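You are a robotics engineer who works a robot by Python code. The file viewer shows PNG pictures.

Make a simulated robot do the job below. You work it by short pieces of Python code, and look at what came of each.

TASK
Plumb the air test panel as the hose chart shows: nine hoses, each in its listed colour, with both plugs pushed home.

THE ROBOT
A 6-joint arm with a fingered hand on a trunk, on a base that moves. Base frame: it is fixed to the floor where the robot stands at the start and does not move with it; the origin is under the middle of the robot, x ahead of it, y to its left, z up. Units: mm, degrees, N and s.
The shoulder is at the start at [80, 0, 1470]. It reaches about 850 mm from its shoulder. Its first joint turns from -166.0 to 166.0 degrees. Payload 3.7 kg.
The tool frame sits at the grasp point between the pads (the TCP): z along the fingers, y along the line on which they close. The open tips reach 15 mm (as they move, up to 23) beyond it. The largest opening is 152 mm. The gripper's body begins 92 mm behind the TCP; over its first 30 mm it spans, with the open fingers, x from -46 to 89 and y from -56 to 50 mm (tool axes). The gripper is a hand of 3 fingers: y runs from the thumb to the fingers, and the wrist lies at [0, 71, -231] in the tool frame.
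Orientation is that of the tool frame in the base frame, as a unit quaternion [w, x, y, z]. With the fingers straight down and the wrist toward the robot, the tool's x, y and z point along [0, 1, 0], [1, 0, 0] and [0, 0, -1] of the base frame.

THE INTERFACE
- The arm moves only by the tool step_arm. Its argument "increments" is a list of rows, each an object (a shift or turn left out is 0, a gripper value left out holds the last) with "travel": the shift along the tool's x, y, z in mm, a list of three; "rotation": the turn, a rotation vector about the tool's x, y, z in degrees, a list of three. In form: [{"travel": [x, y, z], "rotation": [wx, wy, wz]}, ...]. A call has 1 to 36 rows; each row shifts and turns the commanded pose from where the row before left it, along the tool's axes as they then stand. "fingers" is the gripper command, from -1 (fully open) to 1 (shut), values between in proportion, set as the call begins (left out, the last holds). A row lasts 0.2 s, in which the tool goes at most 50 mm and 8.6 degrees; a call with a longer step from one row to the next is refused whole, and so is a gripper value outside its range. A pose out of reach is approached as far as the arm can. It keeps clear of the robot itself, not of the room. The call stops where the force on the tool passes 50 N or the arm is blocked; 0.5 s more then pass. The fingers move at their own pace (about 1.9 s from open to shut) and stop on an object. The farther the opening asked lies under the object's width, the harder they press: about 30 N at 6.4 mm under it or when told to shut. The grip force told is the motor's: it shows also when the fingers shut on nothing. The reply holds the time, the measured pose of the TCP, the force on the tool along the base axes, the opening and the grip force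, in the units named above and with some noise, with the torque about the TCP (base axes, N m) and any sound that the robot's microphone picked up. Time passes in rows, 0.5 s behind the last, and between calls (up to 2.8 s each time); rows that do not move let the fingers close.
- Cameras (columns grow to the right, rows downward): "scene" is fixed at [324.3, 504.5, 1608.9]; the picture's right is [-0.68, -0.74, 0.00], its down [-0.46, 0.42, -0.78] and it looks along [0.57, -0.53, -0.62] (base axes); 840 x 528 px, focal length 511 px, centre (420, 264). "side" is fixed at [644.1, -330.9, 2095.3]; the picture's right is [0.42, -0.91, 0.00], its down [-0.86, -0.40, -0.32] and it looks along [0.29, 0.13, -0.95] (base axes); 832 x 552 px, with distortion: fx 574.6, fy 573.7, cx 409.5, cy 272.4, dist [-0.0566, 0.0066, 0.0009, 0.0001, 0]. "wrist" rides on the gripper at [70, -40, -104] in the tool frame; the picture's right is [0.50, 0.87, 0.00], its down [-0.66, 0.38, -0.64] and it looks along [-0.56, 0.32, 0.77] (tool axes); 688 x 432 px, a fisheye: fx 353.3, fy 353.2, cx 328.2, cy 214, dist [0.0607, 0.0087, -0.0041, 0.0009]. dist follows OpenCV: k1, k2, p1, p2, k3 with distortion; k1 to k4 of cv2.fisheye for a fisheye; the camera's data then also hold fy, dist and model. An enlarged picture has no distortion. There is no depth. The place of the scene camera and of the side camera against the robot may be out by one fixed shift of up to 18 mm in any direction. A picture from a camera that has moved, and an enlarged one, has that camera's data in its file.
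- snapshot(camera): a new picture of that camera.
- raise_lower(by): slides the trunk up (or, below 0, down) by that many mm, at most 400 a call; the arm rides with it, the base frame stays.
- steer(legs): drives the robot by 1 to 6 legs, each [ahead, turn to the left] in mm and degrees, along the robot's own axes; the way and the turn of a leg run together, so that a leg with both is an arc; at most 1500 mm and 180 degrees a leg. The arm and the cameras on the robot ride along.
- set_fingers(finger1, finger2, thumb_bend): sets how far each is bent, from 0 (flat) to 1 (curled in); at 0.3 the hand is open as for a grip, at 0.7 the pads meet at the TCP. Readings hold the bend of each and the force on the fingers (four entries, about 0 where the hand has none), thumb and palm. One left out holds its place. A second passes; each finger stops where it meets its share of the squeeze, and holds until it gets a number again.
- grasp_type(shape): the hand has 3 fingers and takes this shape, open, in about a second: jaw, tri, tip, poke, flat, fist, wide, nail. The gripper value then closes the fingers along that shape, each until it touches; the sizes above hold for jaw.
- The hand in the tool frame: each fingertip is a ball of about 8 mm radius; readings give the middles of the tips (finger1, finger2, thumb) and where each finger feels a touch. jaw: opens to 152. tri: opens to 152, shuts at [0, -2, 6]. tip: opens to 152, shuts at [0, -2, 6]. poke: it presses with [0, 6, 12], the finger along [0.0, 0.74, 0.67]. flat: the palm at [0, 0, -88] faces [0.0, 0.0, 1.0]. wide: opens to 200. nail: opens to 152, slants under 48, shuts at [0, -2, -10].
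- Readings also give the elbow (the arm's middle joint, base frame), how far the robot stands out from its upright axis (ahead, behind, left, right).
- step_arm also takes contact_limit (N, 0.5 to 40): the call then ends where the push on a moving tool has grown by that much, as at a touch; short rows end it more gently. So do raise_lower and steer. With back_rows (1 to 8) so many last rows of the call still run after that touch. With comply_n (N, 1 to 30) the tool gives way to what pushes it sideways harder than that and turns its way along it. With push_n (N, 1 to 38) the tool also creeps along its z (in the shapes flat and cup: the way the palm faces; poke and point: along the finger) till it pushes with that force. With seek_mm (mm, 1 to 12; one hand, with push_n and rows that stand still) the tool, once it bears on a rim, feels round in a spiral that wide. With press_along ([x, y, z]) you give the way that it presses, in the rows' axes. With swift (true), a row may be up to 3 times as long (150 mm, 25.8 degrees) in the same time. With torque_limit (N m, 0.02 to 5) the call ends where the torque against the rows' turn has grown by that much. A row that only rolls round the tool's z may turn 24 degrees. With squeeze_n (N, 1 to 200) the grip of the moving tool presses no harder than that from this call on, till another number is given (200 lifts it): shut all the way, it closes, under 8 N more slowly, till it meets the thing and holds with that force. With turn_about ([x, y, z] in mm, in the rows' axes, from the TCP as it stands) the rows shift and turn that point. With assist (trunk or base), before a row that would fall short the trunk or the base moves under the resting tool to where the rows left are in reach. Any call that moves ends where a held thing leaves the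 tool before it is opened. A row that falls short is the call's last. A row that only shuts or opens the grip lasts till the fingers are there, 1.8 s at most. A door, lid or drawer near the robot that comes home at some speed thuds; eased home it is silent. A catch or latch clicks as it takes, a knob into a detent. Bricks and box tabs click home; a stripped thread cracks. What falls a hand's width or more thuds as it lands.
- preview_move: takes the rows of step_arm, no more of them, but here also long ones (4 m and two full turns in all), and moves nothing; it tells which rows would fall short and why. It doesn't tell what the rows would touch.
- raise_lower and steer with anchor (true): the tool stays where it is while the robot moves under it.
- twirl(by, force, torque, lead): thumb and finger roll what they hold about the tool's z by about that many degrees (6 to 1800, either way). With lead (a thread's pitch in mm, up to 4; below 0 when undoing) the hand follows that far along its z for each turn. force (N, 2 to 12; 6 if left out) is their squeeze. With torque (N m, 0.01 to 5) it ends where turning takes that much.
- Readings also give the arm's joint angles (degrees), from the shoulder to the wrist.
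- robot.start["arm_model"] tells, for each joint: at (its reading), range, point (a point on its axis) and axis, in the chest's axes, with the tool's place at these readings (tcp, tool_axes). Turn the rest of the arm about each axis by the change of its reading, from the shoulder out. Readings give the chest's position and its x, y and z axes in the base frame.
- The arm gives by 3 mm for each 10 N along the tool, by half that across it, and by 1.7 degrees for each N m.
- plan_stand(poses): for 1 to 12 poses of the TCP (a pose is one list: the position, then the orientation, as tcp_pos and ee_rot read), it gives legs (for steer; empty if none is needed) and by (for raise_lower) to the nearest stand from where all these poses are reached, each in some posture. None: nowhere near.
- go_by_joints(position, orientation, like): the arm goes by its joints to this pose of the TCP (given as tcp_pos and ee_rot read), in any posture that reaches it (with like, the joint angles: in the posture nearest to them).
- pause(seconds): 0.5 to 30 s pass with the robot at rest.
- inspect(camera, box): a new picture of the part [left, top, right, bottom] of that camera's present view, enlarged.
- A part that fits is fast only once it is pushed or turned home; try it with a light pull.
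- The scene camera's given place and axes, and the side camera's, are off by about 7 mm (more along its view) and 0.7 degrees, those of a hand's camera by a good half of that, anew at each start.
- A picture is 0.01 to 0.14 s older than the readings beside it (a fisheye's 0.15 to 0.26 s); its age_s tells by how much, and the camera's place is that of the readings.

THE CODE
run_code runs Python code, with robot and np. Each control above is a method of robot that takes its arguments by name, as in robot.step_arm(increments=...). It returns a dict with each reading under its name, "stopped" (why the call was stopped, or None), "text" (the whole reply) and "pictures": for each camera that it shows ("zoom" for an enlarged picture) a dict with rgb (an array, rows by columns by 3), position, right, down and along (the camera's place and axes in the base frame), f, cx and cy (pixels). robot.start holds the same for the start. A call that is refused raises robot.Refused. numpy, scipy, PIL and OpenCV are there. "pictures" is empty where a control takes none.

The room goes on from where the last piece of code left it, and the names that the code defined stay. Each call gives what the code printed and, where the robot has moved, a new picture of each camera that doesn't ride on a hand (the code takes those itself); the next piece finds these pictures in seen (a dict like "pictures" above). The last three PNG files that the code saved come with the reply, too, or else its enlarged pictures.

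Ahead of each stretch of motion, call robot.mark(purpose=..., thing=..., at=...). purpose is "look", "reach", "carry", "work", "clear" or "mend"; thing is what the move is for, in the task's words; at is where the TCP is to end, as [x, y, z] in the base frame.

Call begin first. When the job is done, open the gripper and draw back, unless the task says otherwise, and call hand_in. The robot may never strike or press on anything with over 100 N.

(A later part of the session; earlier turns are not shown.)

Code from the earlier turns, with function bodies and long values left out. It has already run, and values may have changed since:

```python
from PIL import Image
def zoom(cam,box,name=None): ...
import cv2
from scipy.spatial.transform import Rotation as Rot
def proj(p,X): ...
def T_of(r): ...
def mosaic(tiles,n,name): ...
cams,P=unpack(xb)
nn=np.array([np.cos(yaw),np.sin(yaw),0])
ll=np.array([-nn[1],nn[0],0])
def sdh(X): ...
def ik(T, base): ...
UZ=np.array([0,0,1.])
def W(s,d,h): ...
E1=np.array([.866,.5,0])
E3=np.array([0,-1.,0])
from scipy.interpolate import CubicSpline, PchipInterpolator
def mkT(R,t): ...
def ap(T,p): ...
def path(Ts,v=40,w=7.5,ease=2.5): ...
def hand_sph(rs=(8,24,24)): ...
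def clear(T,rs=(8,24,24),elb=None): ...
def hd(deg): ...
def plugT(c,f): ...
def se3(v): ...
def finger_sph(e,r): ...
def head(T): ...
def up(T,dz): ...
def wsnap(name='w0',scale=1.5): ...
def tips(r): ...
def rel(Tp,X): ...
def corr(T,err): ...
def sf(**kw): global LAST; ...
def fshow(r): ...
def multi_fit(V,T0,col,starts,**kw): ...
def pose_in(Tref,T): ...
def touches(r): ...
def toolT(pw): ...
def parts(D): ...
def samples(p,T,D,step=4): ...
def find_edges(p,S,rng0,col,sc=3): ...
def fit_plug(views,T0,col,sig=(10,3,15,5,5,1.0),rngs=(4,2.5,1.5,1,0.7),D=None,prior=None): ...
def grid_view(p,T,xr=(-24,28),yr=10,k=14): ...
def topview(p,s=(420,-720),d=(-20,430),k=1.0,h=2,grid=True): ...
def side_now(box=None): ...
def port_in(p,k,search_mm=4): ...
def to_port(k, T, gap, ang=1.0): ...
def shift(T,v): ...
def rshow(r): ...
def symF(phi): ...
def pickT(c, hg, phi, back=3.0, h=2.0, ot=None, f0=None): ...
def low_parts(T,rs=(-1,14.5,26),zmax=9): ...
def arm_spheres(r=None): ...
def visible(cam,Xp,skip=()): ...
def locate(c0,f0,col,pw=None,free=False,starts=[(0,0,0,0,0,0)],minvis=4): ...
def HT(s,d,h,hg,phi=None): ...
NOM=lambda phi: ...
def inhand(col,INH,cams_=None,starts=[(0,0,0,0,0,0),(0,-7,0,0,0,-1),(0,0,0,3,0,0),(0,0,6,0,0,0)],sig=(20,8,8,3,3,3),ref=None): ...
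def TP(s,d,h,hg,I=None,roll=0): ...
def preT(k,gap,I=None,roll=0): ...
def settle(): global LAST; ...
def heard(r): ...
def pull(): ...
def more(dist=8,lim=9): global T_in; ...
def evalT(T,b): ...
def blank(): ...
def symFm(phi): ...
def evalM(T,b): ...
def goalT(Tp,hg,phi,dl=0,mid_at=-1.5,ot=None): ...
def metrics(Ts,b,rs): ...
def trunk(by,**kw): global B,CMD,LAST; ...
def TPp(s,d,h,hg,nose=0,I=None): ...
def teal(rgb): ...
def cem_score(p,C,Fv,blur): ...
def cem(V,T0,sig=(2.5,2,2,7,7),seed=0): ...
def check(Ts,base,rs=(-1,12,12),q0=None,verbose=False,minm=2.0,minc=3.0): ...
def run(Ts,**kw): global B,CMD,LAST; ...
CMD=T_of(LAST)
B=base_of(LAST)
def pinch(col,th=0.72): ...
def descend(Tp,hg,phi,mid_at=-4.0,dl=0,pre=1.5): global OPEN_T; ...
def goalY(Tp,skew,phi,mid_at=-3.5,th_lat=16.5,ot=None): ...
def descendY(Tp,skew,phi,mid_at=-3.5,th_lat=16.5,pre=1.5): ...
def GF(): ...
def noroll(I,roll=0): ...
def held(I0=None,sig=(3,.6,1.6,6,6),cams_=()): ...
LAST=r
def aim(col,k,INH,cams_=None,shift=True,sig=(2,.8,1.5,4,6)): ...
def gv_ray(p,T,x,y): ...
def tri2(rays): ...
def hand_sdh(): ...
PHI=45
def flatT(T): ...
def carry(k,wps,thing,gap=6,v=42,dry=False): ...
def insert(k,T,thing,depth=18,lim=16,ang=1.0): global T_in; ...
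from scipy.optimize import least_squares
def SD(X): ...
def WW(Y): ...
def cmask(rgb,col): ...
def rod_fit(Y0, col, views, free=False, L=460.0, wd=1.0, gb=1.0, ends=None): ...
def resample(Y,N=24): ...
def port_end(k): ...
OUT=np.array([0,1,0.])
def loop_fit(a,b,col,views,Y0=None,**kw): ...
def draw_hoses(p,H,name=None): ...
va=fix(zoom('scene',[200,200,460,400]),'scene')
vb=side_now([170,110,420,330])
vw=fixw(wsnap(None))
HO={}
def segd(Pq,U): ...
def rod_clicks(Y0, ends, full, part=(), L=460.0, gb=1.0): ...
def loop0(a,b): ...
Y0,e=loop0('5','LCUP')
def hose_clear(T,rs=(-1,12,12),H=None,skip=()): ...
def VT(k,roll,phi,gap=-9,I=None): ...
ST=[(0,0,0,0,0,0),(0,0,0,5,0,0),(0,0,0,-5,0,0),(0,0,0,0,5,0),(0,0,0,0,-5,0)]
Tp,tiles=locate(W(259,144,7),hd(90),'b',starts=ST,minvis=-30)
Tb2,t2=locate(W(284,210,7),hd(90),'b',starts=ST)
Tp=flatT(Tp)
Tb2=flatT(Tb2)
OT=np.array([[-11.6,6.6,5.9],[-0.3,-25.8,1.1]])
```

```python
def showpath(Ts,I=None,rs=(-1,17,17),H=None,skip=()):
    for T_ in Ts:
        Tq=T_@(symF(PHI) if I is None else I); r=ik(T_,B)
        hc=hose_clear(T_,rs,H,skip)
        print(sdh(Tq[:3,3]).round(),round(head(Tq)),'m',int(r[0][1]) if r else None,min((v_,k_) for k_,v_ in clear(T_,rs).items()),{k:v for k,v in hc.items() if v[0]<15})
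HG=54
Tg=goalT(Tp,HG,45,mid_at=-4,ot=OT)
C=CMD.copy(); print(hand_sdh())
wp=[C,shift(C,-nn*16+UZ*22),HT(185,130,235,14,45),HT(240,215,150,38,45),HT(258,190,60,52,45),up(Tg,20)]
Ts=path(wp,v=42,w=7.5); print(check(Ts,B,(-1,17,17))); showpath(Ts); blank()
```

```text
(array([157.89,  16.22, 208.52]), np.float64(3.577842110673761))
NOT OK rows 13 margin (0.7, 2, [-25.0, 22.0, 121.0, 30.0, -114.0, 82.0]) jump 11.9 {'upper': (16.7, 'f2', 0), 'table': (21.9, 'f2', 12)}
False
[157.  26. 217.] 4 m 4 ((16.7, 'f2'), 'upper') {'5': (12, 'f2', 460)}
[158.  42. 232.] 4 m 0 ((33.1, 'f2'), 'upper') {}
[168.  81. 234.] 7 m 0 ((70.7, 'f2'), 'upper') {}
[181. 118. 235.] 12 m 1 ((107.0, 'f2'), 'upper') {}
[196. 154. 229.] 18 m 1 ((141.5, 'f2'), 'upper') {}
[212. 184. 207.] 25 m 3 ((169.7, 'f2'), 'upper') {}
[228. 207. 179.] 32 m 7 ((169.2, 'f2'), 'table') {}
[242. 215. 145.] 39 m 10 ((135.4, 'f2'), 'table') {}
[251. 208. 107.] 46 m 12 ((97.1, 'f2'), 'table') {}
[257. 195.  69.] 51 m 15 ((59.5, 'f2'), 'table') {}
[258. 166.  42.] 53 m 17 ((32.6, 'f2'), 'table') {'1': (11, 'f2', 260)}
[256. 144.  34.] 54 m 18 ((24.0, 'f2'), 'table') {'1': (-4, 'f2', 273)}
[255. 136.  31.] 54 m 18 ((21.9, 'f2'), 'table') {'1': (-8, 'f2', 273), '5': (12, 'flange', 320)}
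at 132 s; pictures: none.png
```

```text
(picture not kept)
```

```python
wp=[C,HT(157,34,226,4,44),HT(182,120,222,14,52),HT(238,212,140,38,50),HT(260,190,58,52,45),up(Tg,18)]
print(sdh((C@symF(45))[:3,3]),(C@symF(45))[2,0])
Ts=path(wp,v=42,w=7.5); print(check(Ts,B,(-1,17,17))); showpath(Ts); blank()
```

```text
[157.77  22.1  209.71] -0.14399357183609657
OK rows 13 margin (6.6, 0, [-21.0, 27.0, 106.0, 29.0, -108.0, 78.0]) jump 12.1 {'upper': (14.8, 'f2', 0), 'table': (19.9, 'f2', 12)}
True
[157.  24. 213.] 4 m 6 ((14.8, 'f2'), 'upper') {'5': (10, 'f2', 460)}
[157.  30. 223.] 4 m 8 ((20.6, 'f2'), 'upper') {}
[163.  61. 225.] 7 m 11 ((51.5, 'f2'), 'upper') {}
[175. 100. 223.] 11 m 12 ((89.2, 'f2'), 'upper') {}
[189. 138. 218.] 17 m 12 ((125.6, 'f2'), 'upper') {}
[205. 171. 199.] 23 m 12 ((157.3, 'f2'), 'upper') {}
[222. 199. 174.] 30 m 14 ((164.0, 'f2'), 'table') {}
[237. 212. 142.] 38 m 17 ((132.4, 'f2'), 'table') {}
[249. 207. 107.] 45 m 16 ((97.1, 'f2'), 'table') {}
[259. 195.  69.] 51 m 16 ((59.1, 'f2'), 'table') {}
[259. 167.  40.] 53 m 17 ((30.7, 'f2'), 'table') {'1': (13, 'f2', 260)}
[257. 144.  32.] 54 m 18 ((22.0, 'f2'), 'table') {'1': (-3, 'f2', 273)}
[255. 136.  29.] 54 m 19 ((19.9, 'f2'), 'table') {'1': (-7, 'f2', 273), '5': (10, 'flange', 320)}
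at 132 s; pictures: none.png
```

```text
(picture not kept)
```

```python
def release(thing,at):
    robot.mark(purpose='clear',thing='let go of '+thing,at=[float(a) for a in at[:3,3]])
    r=sf(finger2=0.672,thumb_bend=0.58); rshow(r)
def reach(Ts,thing,Tg,**kw):
    assert check(Ts,B,(-1,17,17))
    robot.mark(purpose='reach',thing=thing,at=[float(a) for a in Tg[:3,3]]); r=run(Ts,**kw); rshow(r); return r
assert check(Ts,B,(-1,17,17))
release('the green plug in LEFT CUPS: SUCK',wp[1])
reach(Ts,'left plug of a blue hose, for valve 2',Tg)
pw=wsnap('w0')
Tp2,tiles=locate(Tp[:3,3],Tp[:3,0],'b',pw); mosaic(tiles,3,'m1')
print(rel(Tp,tips(LAST))[1:].round(1),LAST['bend'])
a=zoom('scene',[200,240,420,440]); Image.fromarray(a['rgb']).save('a.png')
```

```text
OK rows 13 margin (6.6, 0, [-21.0, 27.0, 106.0, 29.0, -108.0, 78.0]) jump 12.1 {'upper': (14.8, 'f2', 0), 'table': (19.9, 'f2', 12)}
stop:  | F(n,l,z) [ 0.79 -0.11 -0.2 ] | grip 0.1 0.0 | tips [[-12.3, 7.0, 5.8], [0.0, -25.4, 1.0]] | ['mean force: [1.34, 0.29, -0.37]']
OK rows 13 margin (6.6, 0, [-21.0, 27.0, 106.0, 29.0, -108.0, 78.0]) jump 12.1 {'upper': (14.8, 'f2', 0), 'table': (19.9, 'f2', 12)}
stop:  | F(n,l,z) [-0.57 -0.43  0.2 ] | grip 0.0 0.1 | tips [[-12.3, 7.0, 5.8], [0.0, -25.4, 1.0]] | []
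plug at [260.04 140.61   7.51] heading 88.3 roll,pitch [20.26 -0.86] [] [73] [0.21]
[[-12.1 -22.   18.7]
 [  2.2   9.9  17.7]] [1.0, 0.67, 0.58]
at 136 s; pictures: scene, side, w0.png, m1.png, a.png
```

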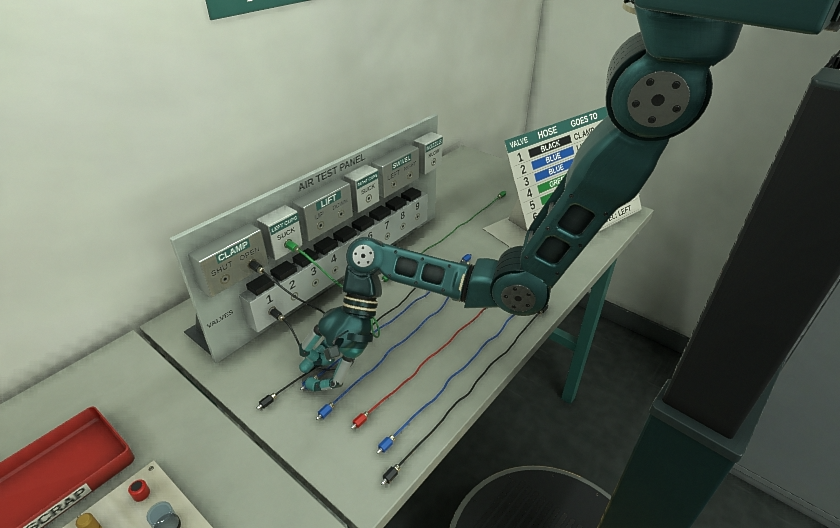

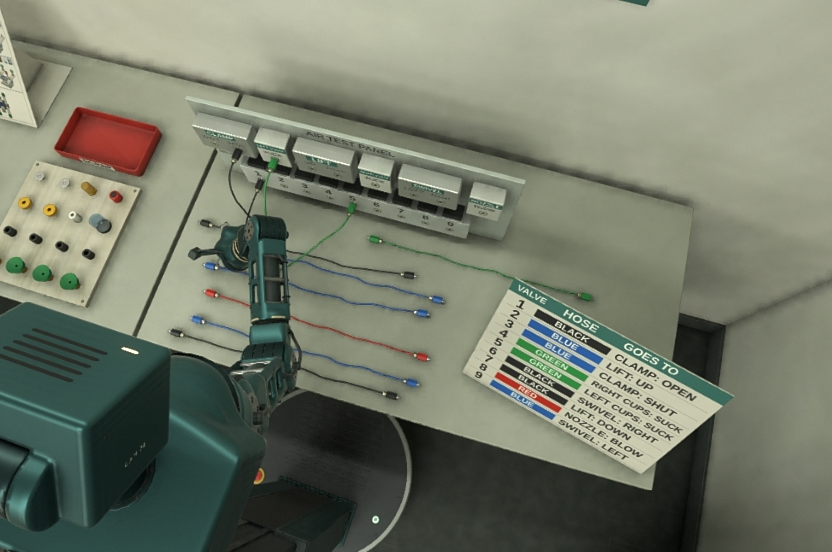

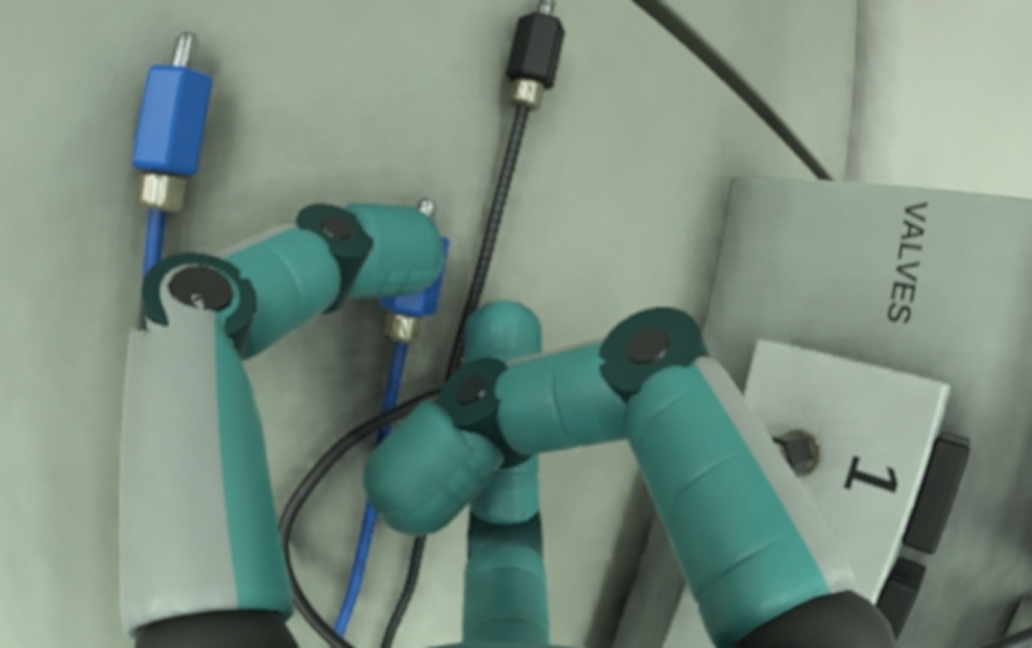

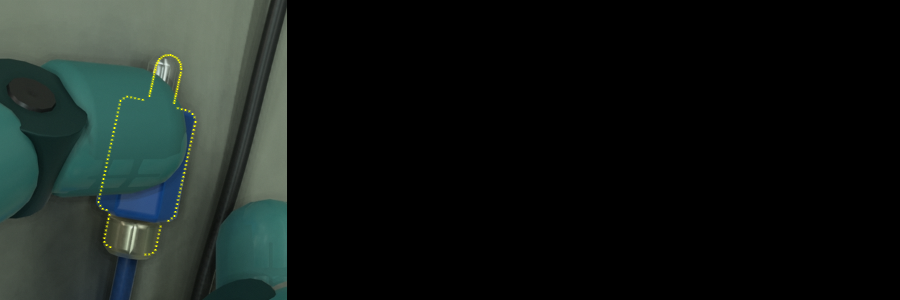

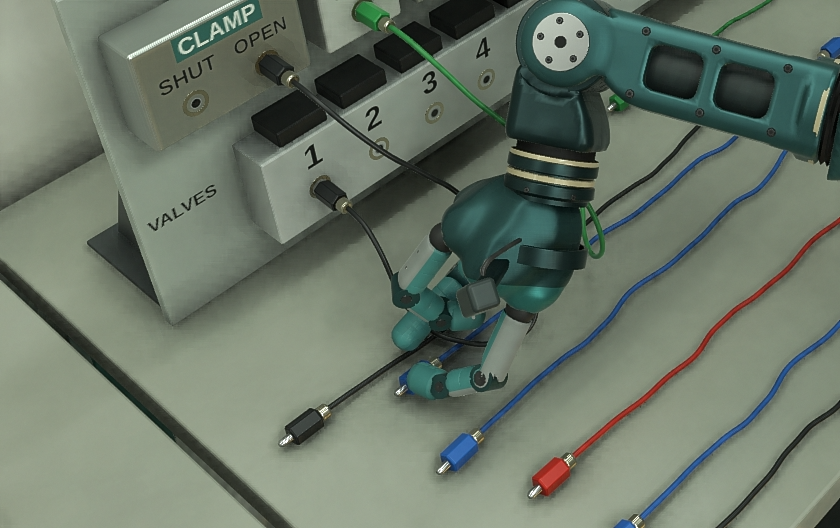

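```python
print((T_of(LAST)[:3,3]-CMD[:3,3]).round(1))
Tp=plugT(W(260.3,141.7,7),hd(89.3))
t=descend(Tp,HG,45,mid_at=-3,dl=1.5,pre=1.0)
pw=wsnap('w0'); print(LAST['bend'])
```

```text
[ 5.4  0.1 -3.4]
stop:  | F(n,l,z) [0.73 0.91 4.6 ] | grip 0.3 0.0 | tips [[-11.7, 6.7, 5.8], [-0.7, -25.0, -3.3]] | []
tips at plug [[-9.6, -16.1, 2.8], [0.8, 17.0, 4.1]]
[1.0, 0.68, 0.56]
at 137 s; pictures: scene, side, w0.png
```

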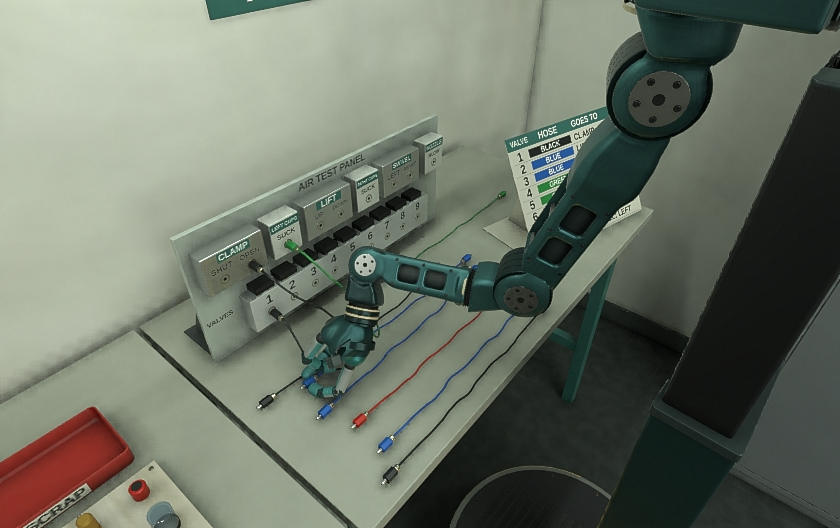

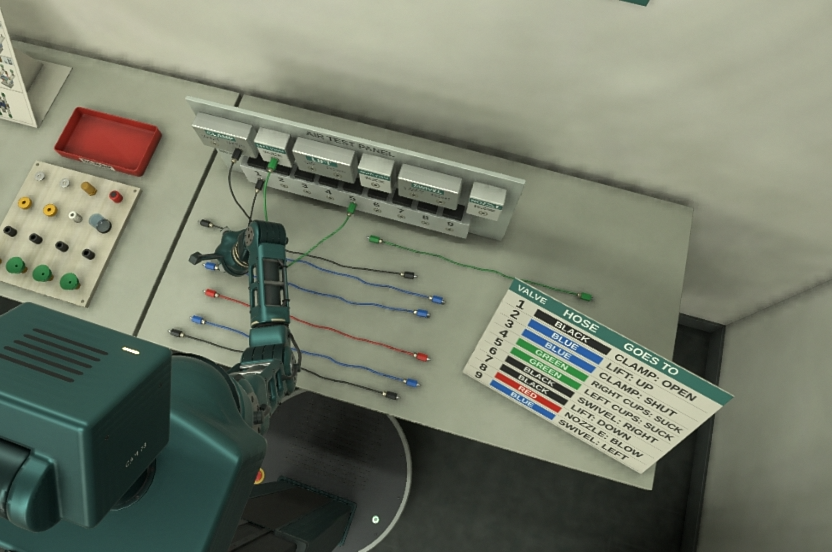

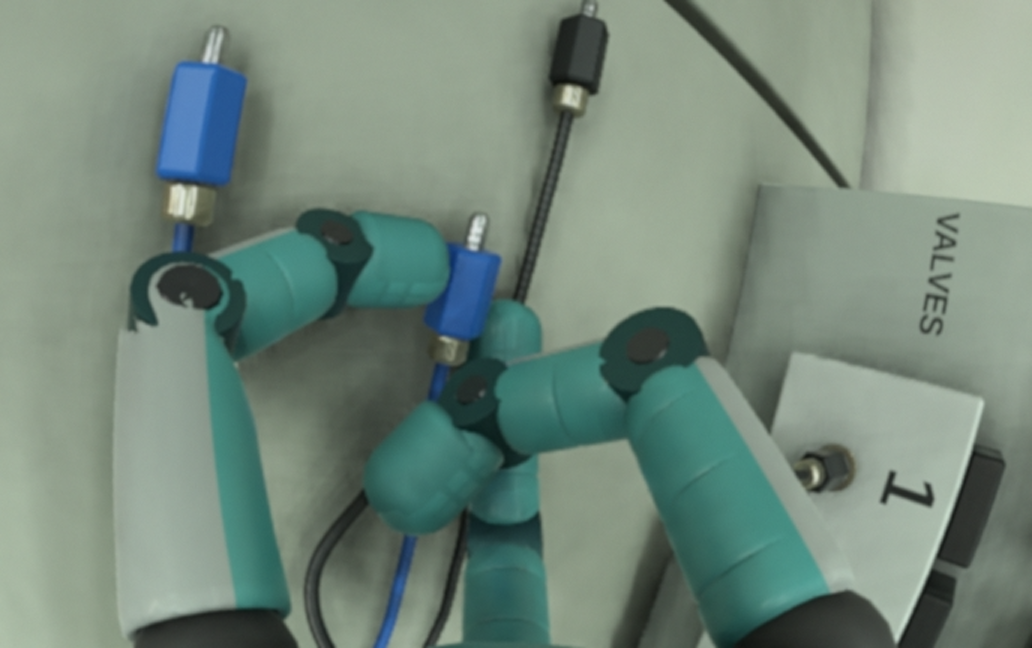

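```python
print([ (sdh(ap(T_of(LAST),np.array(s_[:3]))).round().tolist(),s_[3]) for s_ in finger_sph(E3,26)])
r=sf(finger2=0.78,thumb_bend=0.66); rshow(r); print(r['bend'],rel(Tp,tips(r))[1:].round(1))
I,T,pw,V=held(sig=(3,1,1.6,12,6))
Image.fromarray(cv2.resize(pw['rgb'],None,fx=1.5,fy=1.5,interpolation=cv2.INTER_CUBIC)).save('w0.png')
```

```text
[([264.0, 158.0, 8.0], np.float64(8.0)), ([263.0, 169.0, 9.0], np.float64(8.25)), ([262.0, 181.0, 10.0], np.float64(8.5)), ([262.0, 181.0, 10.0], np.float64(8.5)), ([257.0, 190.0, 15.0], np.float64(9.333333333333334)), ([252.0, 199.0, 20.0], np.float64(10.166666666666666)), ([248.0, 208.0, 26.0], np.float64(11.0)), ([248.0, 208.0, 26.0], np.float64(11.0)), ([239.0, 208.0, 37.0], np.float64(11.5)), ([231.0, 208.0, 48.0], np.float64(12.0)), ([222.0, 208.0, 59.0], np.float64(12.5)), ([213.0, 208.0, 70.0], np.float64(13.0))]
stop:  | F(n,l,z) [-0.68  0.9   4.4 ] | grip 20.9 18.8 | tips [[-12.6, 7.5, 6.4], [-0.5, -12.3, 5.5]] | ['mean force: [0.39, 0.28, 4.06]', 'touch: [-, [-11.0, 3.7, 5.8], [-2.6, -7.5, 5.5]]']
[1.0, 0.67, 0.68] [[ -9.8 -16.2   3.5]
 [  3.4   2.9   4.2]]
held [23.0] pos [ 2.95 -0.06 -2.44] yaw 4.5 pitch(nose down) -5.3  | tips [[-3.6, -11.3, 2.7], [-1.8, 11.8, 2.7]] dist 23.2 | at [260.1  133.73  10.54] 58.7
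at 139 s; pictures: scene, side, m1.png, w0.png
```

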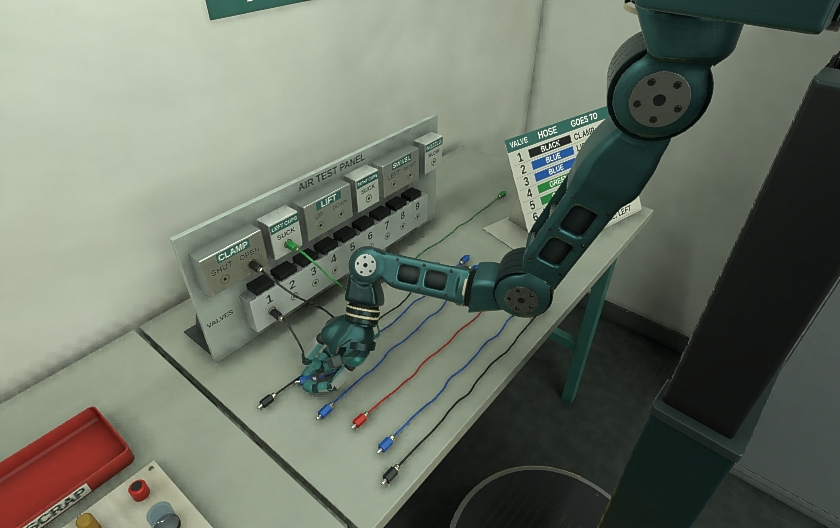

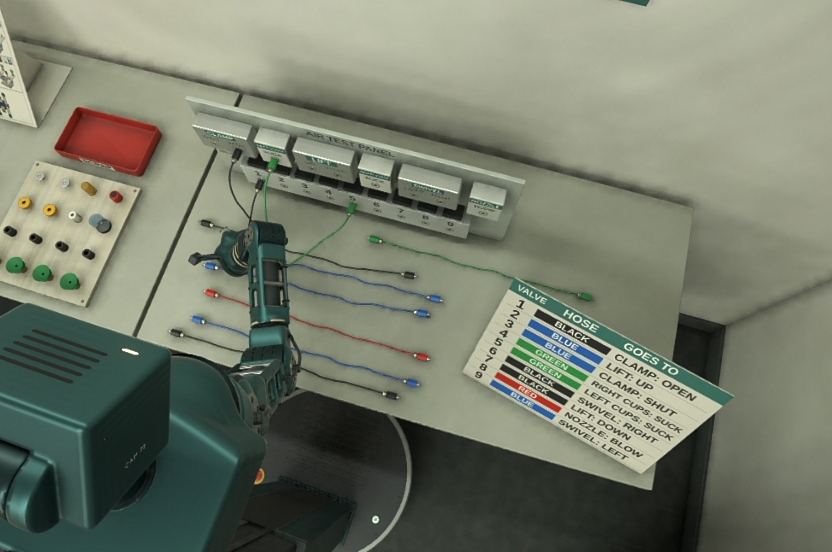

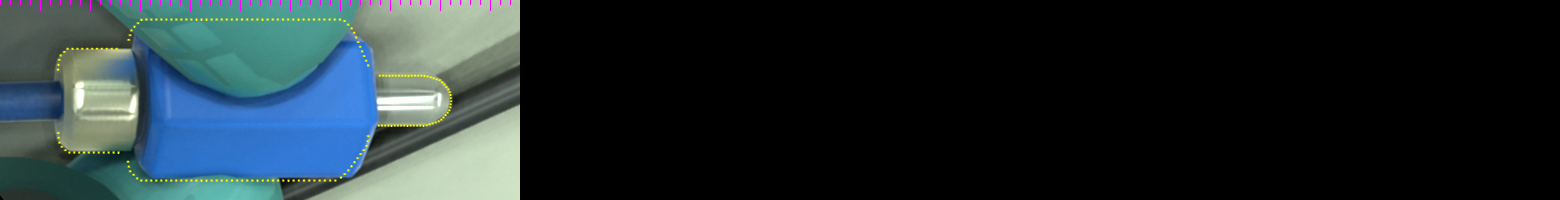

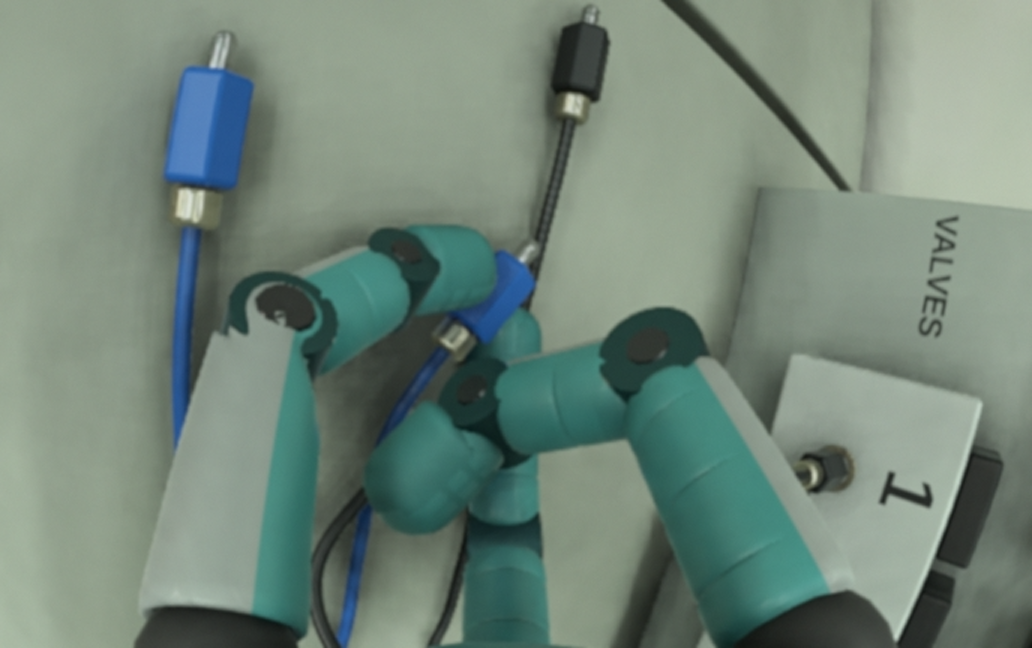

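```python
INH=I.copy()
def TR(s,d,h,hg,roll=0,nose=0):
    return plugT(W(s,d,h),hd(hg)*np.cos(np.radians(nose))+UZ*np.sin(np.radians(nose)))@se3(np.array([roll,0,0,0,0,0.]))@np.linalg.inv(noroll(INH))
def preR(k,gap,roll=0): s,d,h=sdh(P[k]); return TR(s,d+21+gap,h,0,roll)
def carry(k,wps,thing,gap=6,v=42,roll=0,dry=False,lead=16,**kw):
    Te=preR(k,gap,roll)
    Ts=path([CMD]+wps+[preR(k,gap+lead,roll),Te],v=v,w=7.5)
    ok=check(Ts,B,(-1,12,12))
    if dry: showpath(Ts+[preR(k,-9,roll)],noroll(INH),(-1,12,12)); blank(); return Ts
    assert ok
    robot.mark(purpose='carry',thing=thing,at=[float(a) for a in Te[:3,3]])
    r=run(Ts,**kw); rshow(r); return r
wps=[TR(260,152,28,58),TR(228,218,52,55),TR(140,242,112,50),TR(50,200,135,35,15),TR(50,130,112,22,36),TR(118,72,85,8,53)]
Ts=carry('2',wps,'',roll=55,dry=True,lead=10)
```

```text
NOT OK rows 19 margin (-15.5, 8, [8.0, -3.0, 127.0, 57.0, -130.0, 41.0]) jump 13.5 {'manif': (17.9, 'f1', 18), 'solen': (22.5, 'f1', 18), 'table': (9.7, 'f2', 0)}
[260. 142.  14.] 59 m 21 ((9.7, 'f2'), 'table') {'1': (-5, 'f2', 113)}
[260. 151.  27.] 58 m 16 ((22.5, 'f2'), 'table') {'1': (8, 'f2', 266)}
[251. 188.  41.] 57 m 14 ((36.5, 'f2'), 'table') {}
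[227. 219.  53.] 55 m 11 ((48.5, 'f2'), 'table') {}
[195. 230.  77.] 53 m 5 ((72.6, 'f2'), 'table') {}
[162. 238. 101.] 51 m 0 ((96.4, 'f2'), 'table') {}
[124. 242. 117.] 49 m -6 ((112.8, 'f2'), 'table') {}
[ 86. 232. 127.] 44 m -12 ((122.1, 'f2'), 'table') {}
[ 59. 215. 133.] 39 m -15 ((127.3, 'f2'), 'table') {}
[ 50. 195. 135.] 34 m -13 ((126.4, 'f2'), 'table') {}
[ 49. 174. 129.] 30 m -10 ((118.3, 'f2'), 'table') {}
[ 49. 152. 121.] 26 m -6 ((107.6, 'f2'), 'table') {}
[ 50. 132. 113.] 22 m -1 ((96.5, 'f2'), 'table') {}
[ 59. 114. 104.] 18 m 4 ((85.5, 'f2'), 'table') {}
[82. 96. 95.] 14 m 12 ((74.2, 'f2'), 'table') {}
[114.  75.  86.] 9 m 22 ((58.8, 'f1'), 'manif') {'5': (1, 'th', 346)}
[150.  53.  78.] 2 m 36 ((42.2, 'f1'), 'manif') {'5': (1, 'th', 353)}
[166.  35.  75.] 0 m 42 ((26.2, 'f1'), 'manif') {'5': (0, 'palm', 360)}
[165.  27.  75.] 0 m 42 ((17.9, 'f1'), 'manif') {'5': (4, 'palm', 366)}
[165.  12.  75.] 0 m 42 ((2.9, 'f1'), 'manif') {'5': (12, 'palm', 353)}
at 139 s; pictures: none.png
```

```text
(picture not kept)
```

```python
for (s,d,h) in((228,218,52),(140,240,105),(55,200,120),(55,130,105)):
    for hg,roll in((50,0),(35,0),(35,20),(20,20),(20,40),(10,40)):
        print((s,d,h),hg,roll,[(nose,evalT(TR(s,d,h,hg,roll,nose),B)[:2]) for nose in(0,10,20) if evalT(TR(s,d,h,hg,roll,nose),B)])
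blank()
```

```text
(228, 218, 52) 50 0 [(0, (15, (202.9, 'f2'))), (10, (26, (203.5, 'f2'))), (20, (37, (203.8, 'f2')))]
(228, 218, 52) 35 0 [(0, (26, (206.9, 'f2'))), (10, (33, (207.3, 'f2'))), (20, (35, (207.5, 'f2')))]
(228, 218, 52) 35 20 [(0, (23, (198.5, 'f1'))), (10, (31, (206.5, 'f2'))), (20, (38, (206.2, 'f2')))]
(228, 218, 52) 20 20 [(0, (35, (202.8, 'f1'))), (10, (36, (209.6, 'f2'))), (20, (39, (209.2, 'f2')))]
(228, 218, 52) 20 40 [(0, (36, (196.1, 'f1'))), (10, (39, (204.3, 'f1'))), (20, (42, (208.4, 'f2')))]
(228, 218, 52) 10 40 [(0, (42, (202.4, 'f1'))), (10, (45, (211.1, 'f1'))), (20, (47, (210.2, 'f2')))]
(140, 240, 105) 50 0 [(0, (-3, (224.9, 'f2'))), (10, (5, (225.5, 'f2'))), (20, (13, (225.8, 'f2')))]
(140, 240, 105) 35 0 [(0, (8, (228.9, 'f2'))), (10, (14, (229.3, 'f2'))), (20, (17, (229.5, 'f2')))]
(140, 240, 105) 35 20 [(0, (2, (221.0, 'f1'))), (10, (7, (228.5, 'f2'))), (20, (12, (228.2, 'f2')))]
(140, 240, 105) 20 20 [(0, (18, (225.3, 'f1'))), (10, (19, (231.6, 'f2'))), (20, (22, (231.2, 'f2')))]
(140, 240, 105) 20 40 [(0, (12, (219.4, 'f1'))), (10, (13, (227.7, 'f1'))), (20, (14, (230.4, 'f2')))]
(140, 240, 105) 10 40 [(0, (24, (225.7, 'f1'))), (10, (27, (233.2, 'f2'))), (20, (29, (232.2, 'f2')))]
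(55, 200, 120) 50 0 [(0, (-17, (185.0, 'f2'))), (10, (-10, (185.5, 'f2'))), (20, (-5, (185.8, 'f2')))]
(55, 200, 120) 35 0 [(0, (-7, (188.9, 'f2'))), (10, (1, (189.3, 'f2'))), (20, (9, (189.5, 'f2')))]
(55, 200, 120) 35 20 [(0, (-13, (180.5, 'f1'))), (10, (-9, (188.5, 'f2'))), (20, (-6, (188.2, 'f2')))]
(55, 200, 120) 20 20 [(0, (0, (184.8, 'f1'))), (10, (4, (191.6, 'f2'))), (20, (9, (191.2, 'f2')))]
(55, 200, 120) 20 40 [(0, (-4, (178.3, 'f1'))), (10, (-3, (174.0, 'wrist'))), (20, (-3, (166.6, 'wrist')))]
(55, 200, 120) 10 40 [(0, (4, (184.7, 'f1'))), (10, (6, (193.2, 'f2'))), (20, (6, (192.2, 'f2')))]
(55, 130, 105) 50 0 [(0, (-11, (114.9, 'f2'))), (10, (-5, (115.5, 'f2'))), (20, (0, (115.8, 'f2')))]
(55, 130, 105) 35 0 [(0, (-2, (118.9, 'f2'))), (10, (5, (119.3, 'f2'))), (20, (13, (119.5, 'f2')))]
(55, 130, 105) 35 20 [(0, (-8, (111.4, 'f1'))), (10, (-3, (118.5, 'f2'))), (20, (0, (118.2, 'f2')))]
(55, 130, 105) 20 20 [(0, (3, (115.7, 'f1'))), (10, (9, (121.6, 'f2'))), (20, (15, (121.2, 'f2')))]
(55, 130, 105) 20 40 [(0, (1, (110.6, 'f1'))), (10, (2, (118.9, 'f1'))), (20, (3, (120.4, 'f2')))]
(55, 130, 105) 10 40 [(0, (10, (116.8, 'f1'))), (10, (12, (123.2, 'f2'))), (20, (14, (122.2, 'f2')))]
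at 139 s; pictures: none.png
```

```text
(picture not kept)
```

```python
wps=[TR(260,152,28,58),TR(230,215,52,47),TR(145,236,92,27,0,5),TR(62,195,108,11,14,8),TR(58,130,100,5,35,5),TR(118,72,84,0,53)]
Ts=carry('2',wps,'',roll=56,dry=True,lead=10)
```

```text
OK rows 18 margin (13.9, 7, [-11.0, -21.0, 133.0, 39.0, -91.0, 49.0]) jump 13.8 {'manif': (17.9, 'f1', 17), 'solen': (22.7, 'f1', 17), 'table': (9.7, 'f2', 0)}
[260. 142.  15.] 59 m 20 ((9.7, 'f2'), 'table') {'1': (-5, 'f2', 113), '5': (14, 'flange', 313)}
[260. 151.  27.] 58 m 16 ((22.9, 'f2'), 'table') {'1': (8, 'f2', 266)}
[250. 188.  42.] 53 m 16 ((37.4, 'f2'), 'table') {}
[227. 216.  54.] 46 m 17 ((49.3, 'f2'), 'table') {}
[198. 225.  70.] 39 m 19 ((65.3, 'f2'), 'table') {}
[167. 232.  84.] 32 m 20 ((79.7, 'f2'), 'table') {}
[134. 236.  95.] 25 m 15 ((90.0, 'f2'), 'table') {}
[ 96. 226. 103.] 19 m 13 ((96.6, 'f2'), 'table') {}
[ 67. 206. 107.] 13 m 16 ((98.7, 'f2'), 'table') {}
[ 61. 182. 107.] 9 m 20 ((96.0, 'f2'), 'table') {}
[ 59. 159. 105.] 7 m 19 ((90.6, 'f2'), 'table') {}
[ 58. 137. 101.] 6 m 19 ((84.5, 'f2'), 'table') {}
[ 62. 117.  97.] 4 m 21 ((77.9, 'f2'), 'table') {}
[82. 98. 92.] 2 m 26 ((70.4, 'f2'), 'table') {'5': (11, 'th', 320)}
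[115.  75.  85.] 0 m 33 ((61.8, 'f2'), 'table') {'5': (-1, 'th', 346)}
[150.  53.  78.] 0 m 39 ((44.1, 'f1'), 'manif') {'5': (-1, 'th', 353)}
[166.  35.  75.] 0 m 41 ((26.2, 'f1'), 'manif') {'5': (2, 'palm', 360)}
[165.  27.  75.] 0 m 41 ((17.9, 'f1'), 'manif') {'5': (6, 'palm', 366)}
[165.  12.  75.] 0 m 41 ((2.9, 'f1'), 'manif') {'5': (13, 'palm', 346)}
at 139 s; pictures: none.png
```

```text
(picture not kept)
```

```python
r=carry('2',wps,'blue plug to valve 2',roll=56,lead=10)
I,T,pw,V=aim('b','2',INH)
Image.fromarray(cv2.resize(pw['rgb'],None,fx=1.5,fy=1.5,interpolation=cv2.INTER_CUBIC)).save('w0.png')
a=zoom('scene',[200,200,460,400]); Image.fromarray(a['rgb']).save('a.png')
```

```text
OK rows 18 margin (13.9, 7, [-11.0, -21.0, 133.0, 39.0, -91.0, 49.0]) jump 13.8 {'manif': (17.9, 'f1', 17), 'solen': (22.7, 'f1', 17), 'table': (9.7, 'f2', 0)}
stop:  | F(n,l,z) [ 0.45 -0.37  0.  ] | grip 15.7 15.6 | tips [[-13.2, 8.0, 7.0], [0.3, -11.4, 4.0]] | ['touch: [-, [-11.1, 4.1, 4.9], [-3.5, -7.1, 5.5]]']
 port off [-0.76  0.27]; port off [-1.58  0.63];['scene']
   [19.5, 15.3] to port: pos [-21.25  -2.42  -0.78] yaw -2.9 pitch(nose down) -5.8  TIP [-0.39 -3.47  1.36]
   [18.9, 16.2] to port: pos [-20.95  -2.35  -0.63] yaw -2.5 pitch(nose down) -6.3  TIP [-0.09 -3.24  1.66]
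 in pinch pos [ 3.95  0.03 -2.76] yaw 7.7 pitch(nose down) -8.9
at 143 s; pictures: scene, side, m1.png, w0.png, a.png
```

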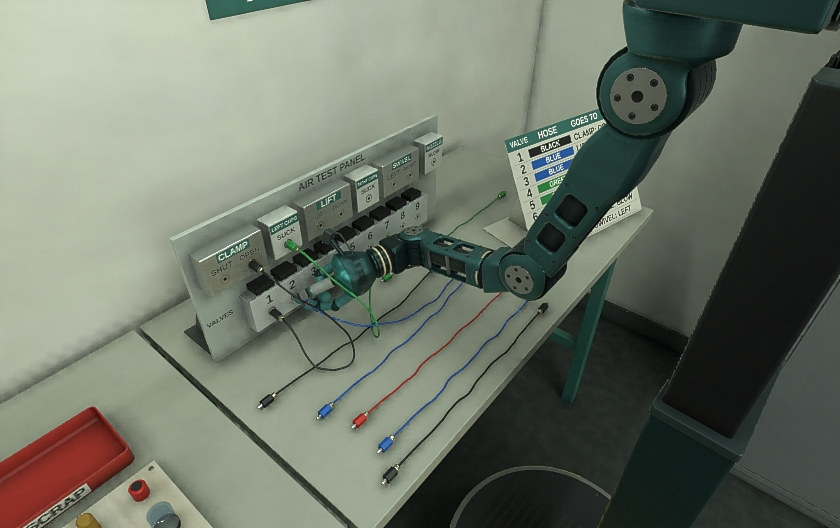

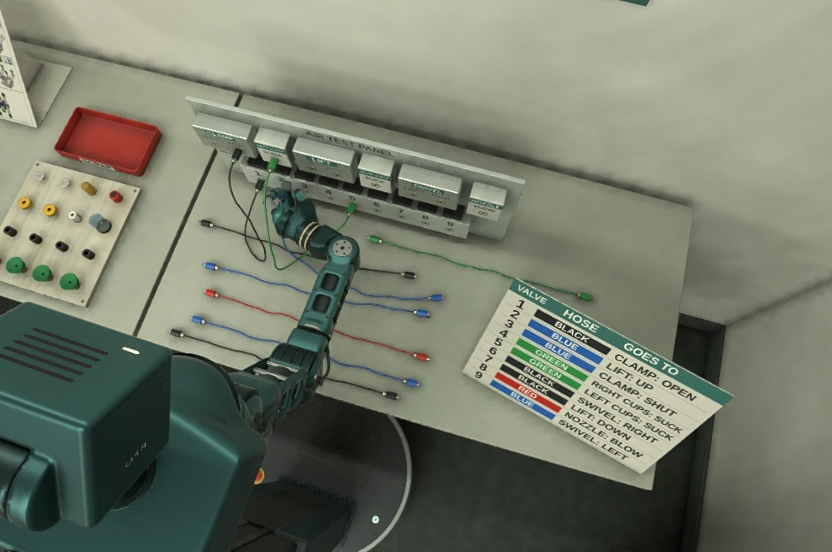

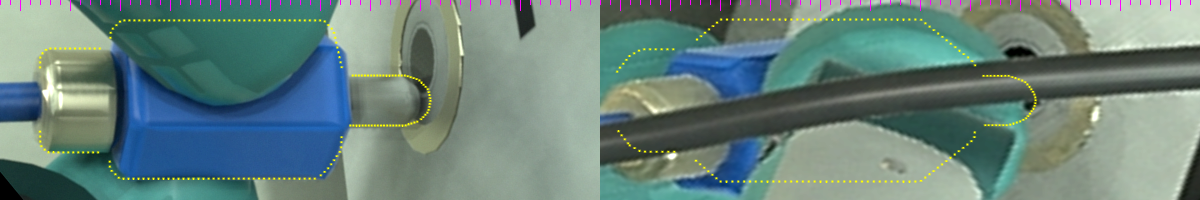

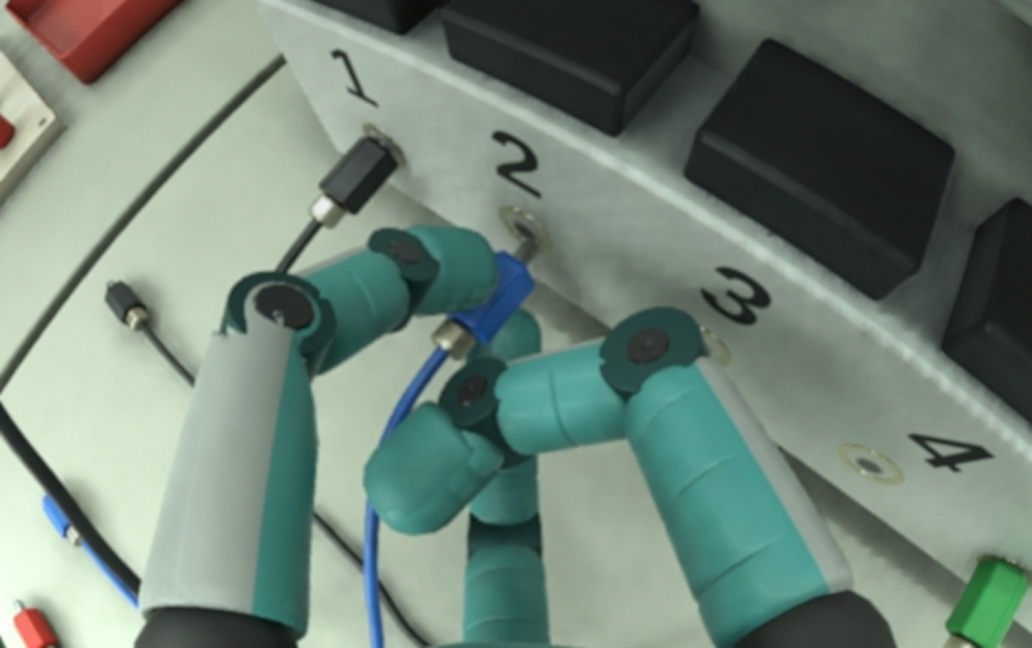

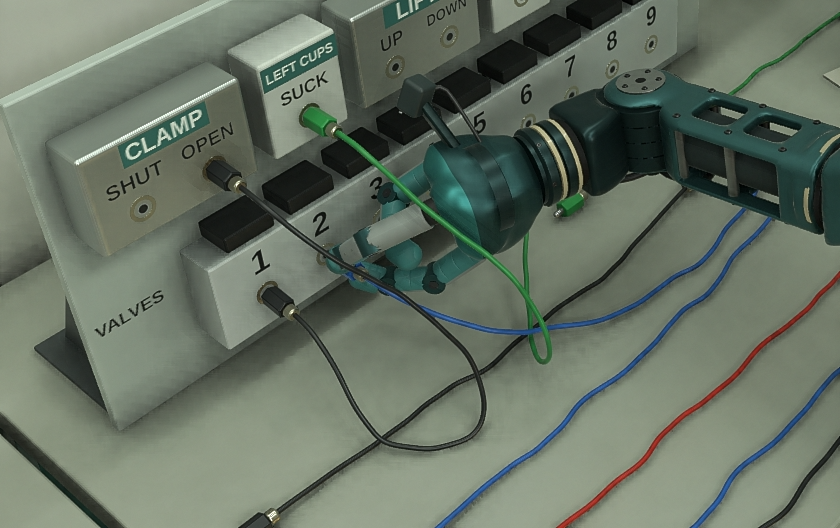

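```python
print((T_of(LAST)[:3,3]-CMD[:3,3])@np.array([nn,ll,UZ]).T, visible('side',ap(T,[19,0,0]),skip=('f2',)))
I,T,pw,V=aim('b','2',I,cams_=['side'])
Image.fromarray(V[1]['rgb']).save('a.png')
```

```text
[ 5.29 -3.4  -1.34] -15.117214443181926
 port off [-0.76  0.27]; port off [-4.41 -2.55];['side']
   [19.4, 4.1] to port: pos [-21.3   -2.29  -1.14] yaw -3.7 pitch(nose down) -8.3  TIP [-0.56 -3.64  1.88]
   [15.6, 9.5] to port: pos [-20.54  -2.86  -1.49] yaw -2.1 pitch(nose down) -9.3  TIP [ 0.17 -3.61  1.9 ]
 in pinch pos [ 4.41 -0.94 -2.69] yaw 10.6 pitch(nose down) -10.0
at 143 s; pictures: m1.png, a.png
```

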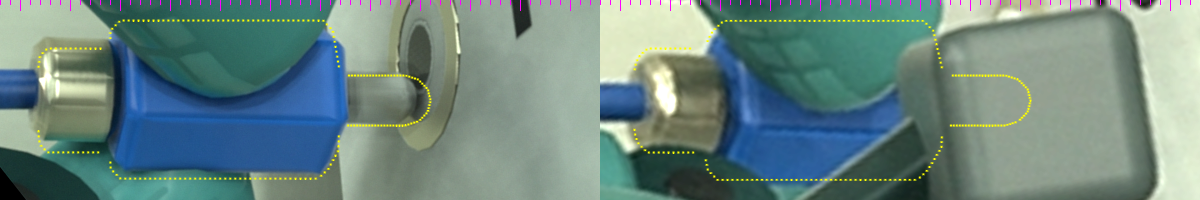

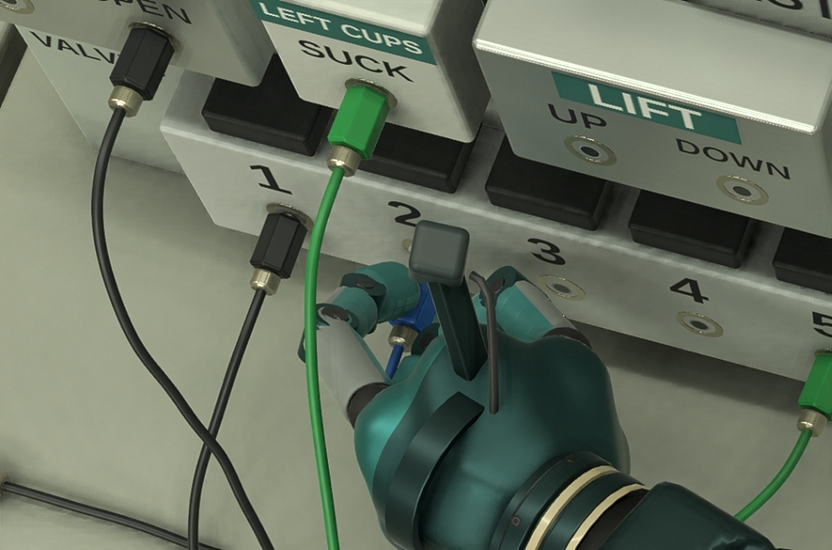

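```python
def measured(n=6):
    Ts_=[T_of(robot.snapshot(camera='wrist')) for _ in range(n)]
    return mkT(Rot.from_matrix([t[:3,:3] for t in Ts_]).mean().as_matrix(),np.mean([t[:3,3] for t in Ts_],0)),np.std([t[:3,3] for t in Ts_],0)
try:
    M_,sd=measured(); print('err pos',(M_[:3,3]-CMD[:3,3])@np.array([nn,ll,UZ]).T,'sd',sd,'rot',np.degrees(Rot.from_matrix(M_[:3,:3]@CMD[:3,:3].T).as_rotvec())@np.array([nn,ll,UZ]).T)
except Exception as e: print('ERR',e)
I,T,pw,V=aim('b','2',INH,cams_=['scene'])
Tm=T_of(LAST); print(clear(Tm,(-1,12,12)))
for ang in(0,.5,1):
    Tq=to_port('2',T,-9.5,ang)@np.linalg.inv(CMD)@Tm; print(ang,clear(Tq,(-1,12,12))['manif'],clear(Tq,(-1,12,12))['solen'])
print([ (sdh(ap(Tm,np.array(s_[:3]))).round().tolist(),round(s_[3],1)) for s_ in finger_sph(E1,-1)])
```

```text
ERR 'ee_rot'
 port off [-0.76  0.27]; port off [-1.58  0.62];['scene']
   [19.2, 16.4] to port: pos [-20.96  -2.36  -0.64] yaw -2.5 pitch(nose down) -6.4  TIP [-0.11 -3.26  1.71]
   [19.2, 16.4] to port: pos [-20.97  -2.36  -0.63] yaw -2.5 pitch(nose down) -6.3  TIP [-0.11 -3.26  1.67]
 in pinch pos [ 3.94  0.02 -2.76] yaw 7.9 pitch(nose down) -9.0 
{'manif': (13.6, 'f1'), 'solen': (18.8, 'f1'), 'upper': (38.3, 'cam'), 'plate': (52.6, 'f1'), 'table': (49.6, 'f2'), 'chart': (268.2, 'wrist')}
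0 (4.0, 'f1') (10.5, 'f1')
0.5 (0.9, 'f1') (7.1, 'f1')
1 (-2.3, 'f1') (3.8, 'f1')
[([137.0, 70.0, 99.0], np.float64(10.0)), ([137.0, 58.0, 98.0], np.float64(9.5)), ([137.0, 46.0, 97.0], np.float64(9.0)), ([137.0, 46.0, 97.0], np.float64(9.0)), ([129.0, 39.0, 102.0], np.float64(9.7)), ([121.0, 32.0, 107.0], np.float64(10.3)), ([113.0, 25.0, 113.0], np.float64(11.0)), ([113.0, 25.0, 113.0], np.float64(11.0)), ([104.0, 32.0, 120.0], np.float64(11.5)), ([96.0, 40.0, 127.0], np.float64(12.0)), ([88.0, 48.0, 134.0], np.float64(12.5)), ([80.0, 56.0, 140.0], np.float64(13.0))]
at 143 s; pictures: m1.png
```

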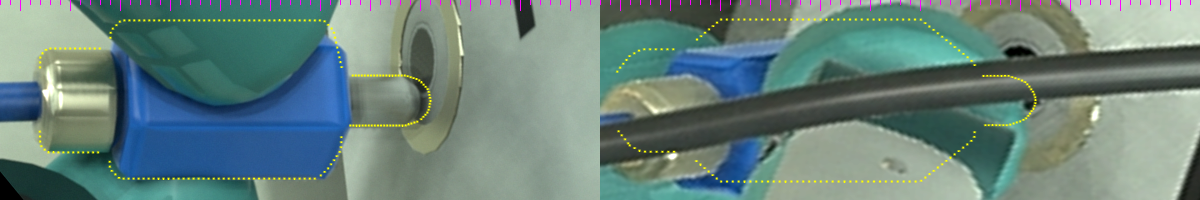

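```python
def entry(k,T,fp=1.0):
    # returns f(depth)->commanded pose; the hand corrects fp of the pitch error, the plug pivots in the pinch for the rest
    Tm=T_of(LAST); G=Tm@GF(); ax=G[:3,1]; f=T[:3,0]; rv=np.cross(f,nn); rv=rv/max(np.linalg.norm(rv),1e-9)*np.arcsin(min(1,np.linalg.norm(rv)))
    rp=ax*(rv@ax); Rr=Rot.from_rotvec(rv-(1-fp)*rp).as_matrix(); tip=ap(T,[21,0,0]); c=G[:3,3]
    arm=Rr@(tip-c); arm2=Rot.from_rotvec((1-fp)*rp).as_matrix()@arm; dl_=arm-arm2; dl_-=nn*(dl_@nn)
    print('pitch err %.1f yaw err %.1f'%(np.degrees(rv@ax),np.degrees(np.linalg.norm(rv-rp))),'side shift',np.linalg.norm(dl_).round(1))
    C=CMD.copy(); E=np.linalg.inv(C)@Tm
    def fn(a): return mkT(Rr,P[k]+a*nn-Rr@tip+dl_*np.clip((a-1)/7,0,1))@C
    fn.E=E; return fn
INH=I.copy()
fn=entry('2',T,fp=0.1)
print(clear(fn(9.5)@fn.E,(-1,12,12)))
robot.mark(purpose='work',thing='push the blue plug home in valve 2',at=[float(a) for a in fn(9)[:3,3]])
Ts=path([CMD,fn(-2.5)],v=3,w=3,ease=0)+[fn(a) for a in(-1,1,3,4.5)]
r=run(Ts,contact_limit=6); rshow(r)
I,T,pw,V=aim('b','2',INH,cams_=['scene'],shift=False)
```

```text
pitch err 5.2 yaw err 4.5 side shift 2.0
{'manif': (2.7, 'f1'), 'solen': (8.1, 'f1'), 'upper': (20.5, 'cam'), 'plate': (41.7, 'f1'), 'table': (51.9, 'f2'), 'chart': (276.6, 'wrist')}
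stop:  | F(n,l,z) [-4.92  0.19  1.7 ] | grip 15.5 15.9 | tips [[-13.2, 8.0, 7.0], [0.3, -11.4, 4.0]] | ['touch: [-, [-11.6, 4.6, 4.5], [-3.1, -6.9, 5.3]]']
 port off [0.35 0.5 ]; port off [-0.38  1.23];['scene']
   [20.9, 19.1] to port: pos [-21.29   0.59   0.2 ] yaw -3.7 pitch(nose down) 1.4  TIP [-0.34 -0.76 -0.33]
   [20.9, 19.1] to port: pos [-21.31   0.58   0.24] yaw -3.6 pitch(nose down) 1.5  TIP [-0.36 -0.73 -0.3 ]
 in pinch pos [ 2.57 -0.16 -3.15] yaw 4.5 pitch(nose down) -7.1
at 144 s; pictures: scene, side, m1.png
```

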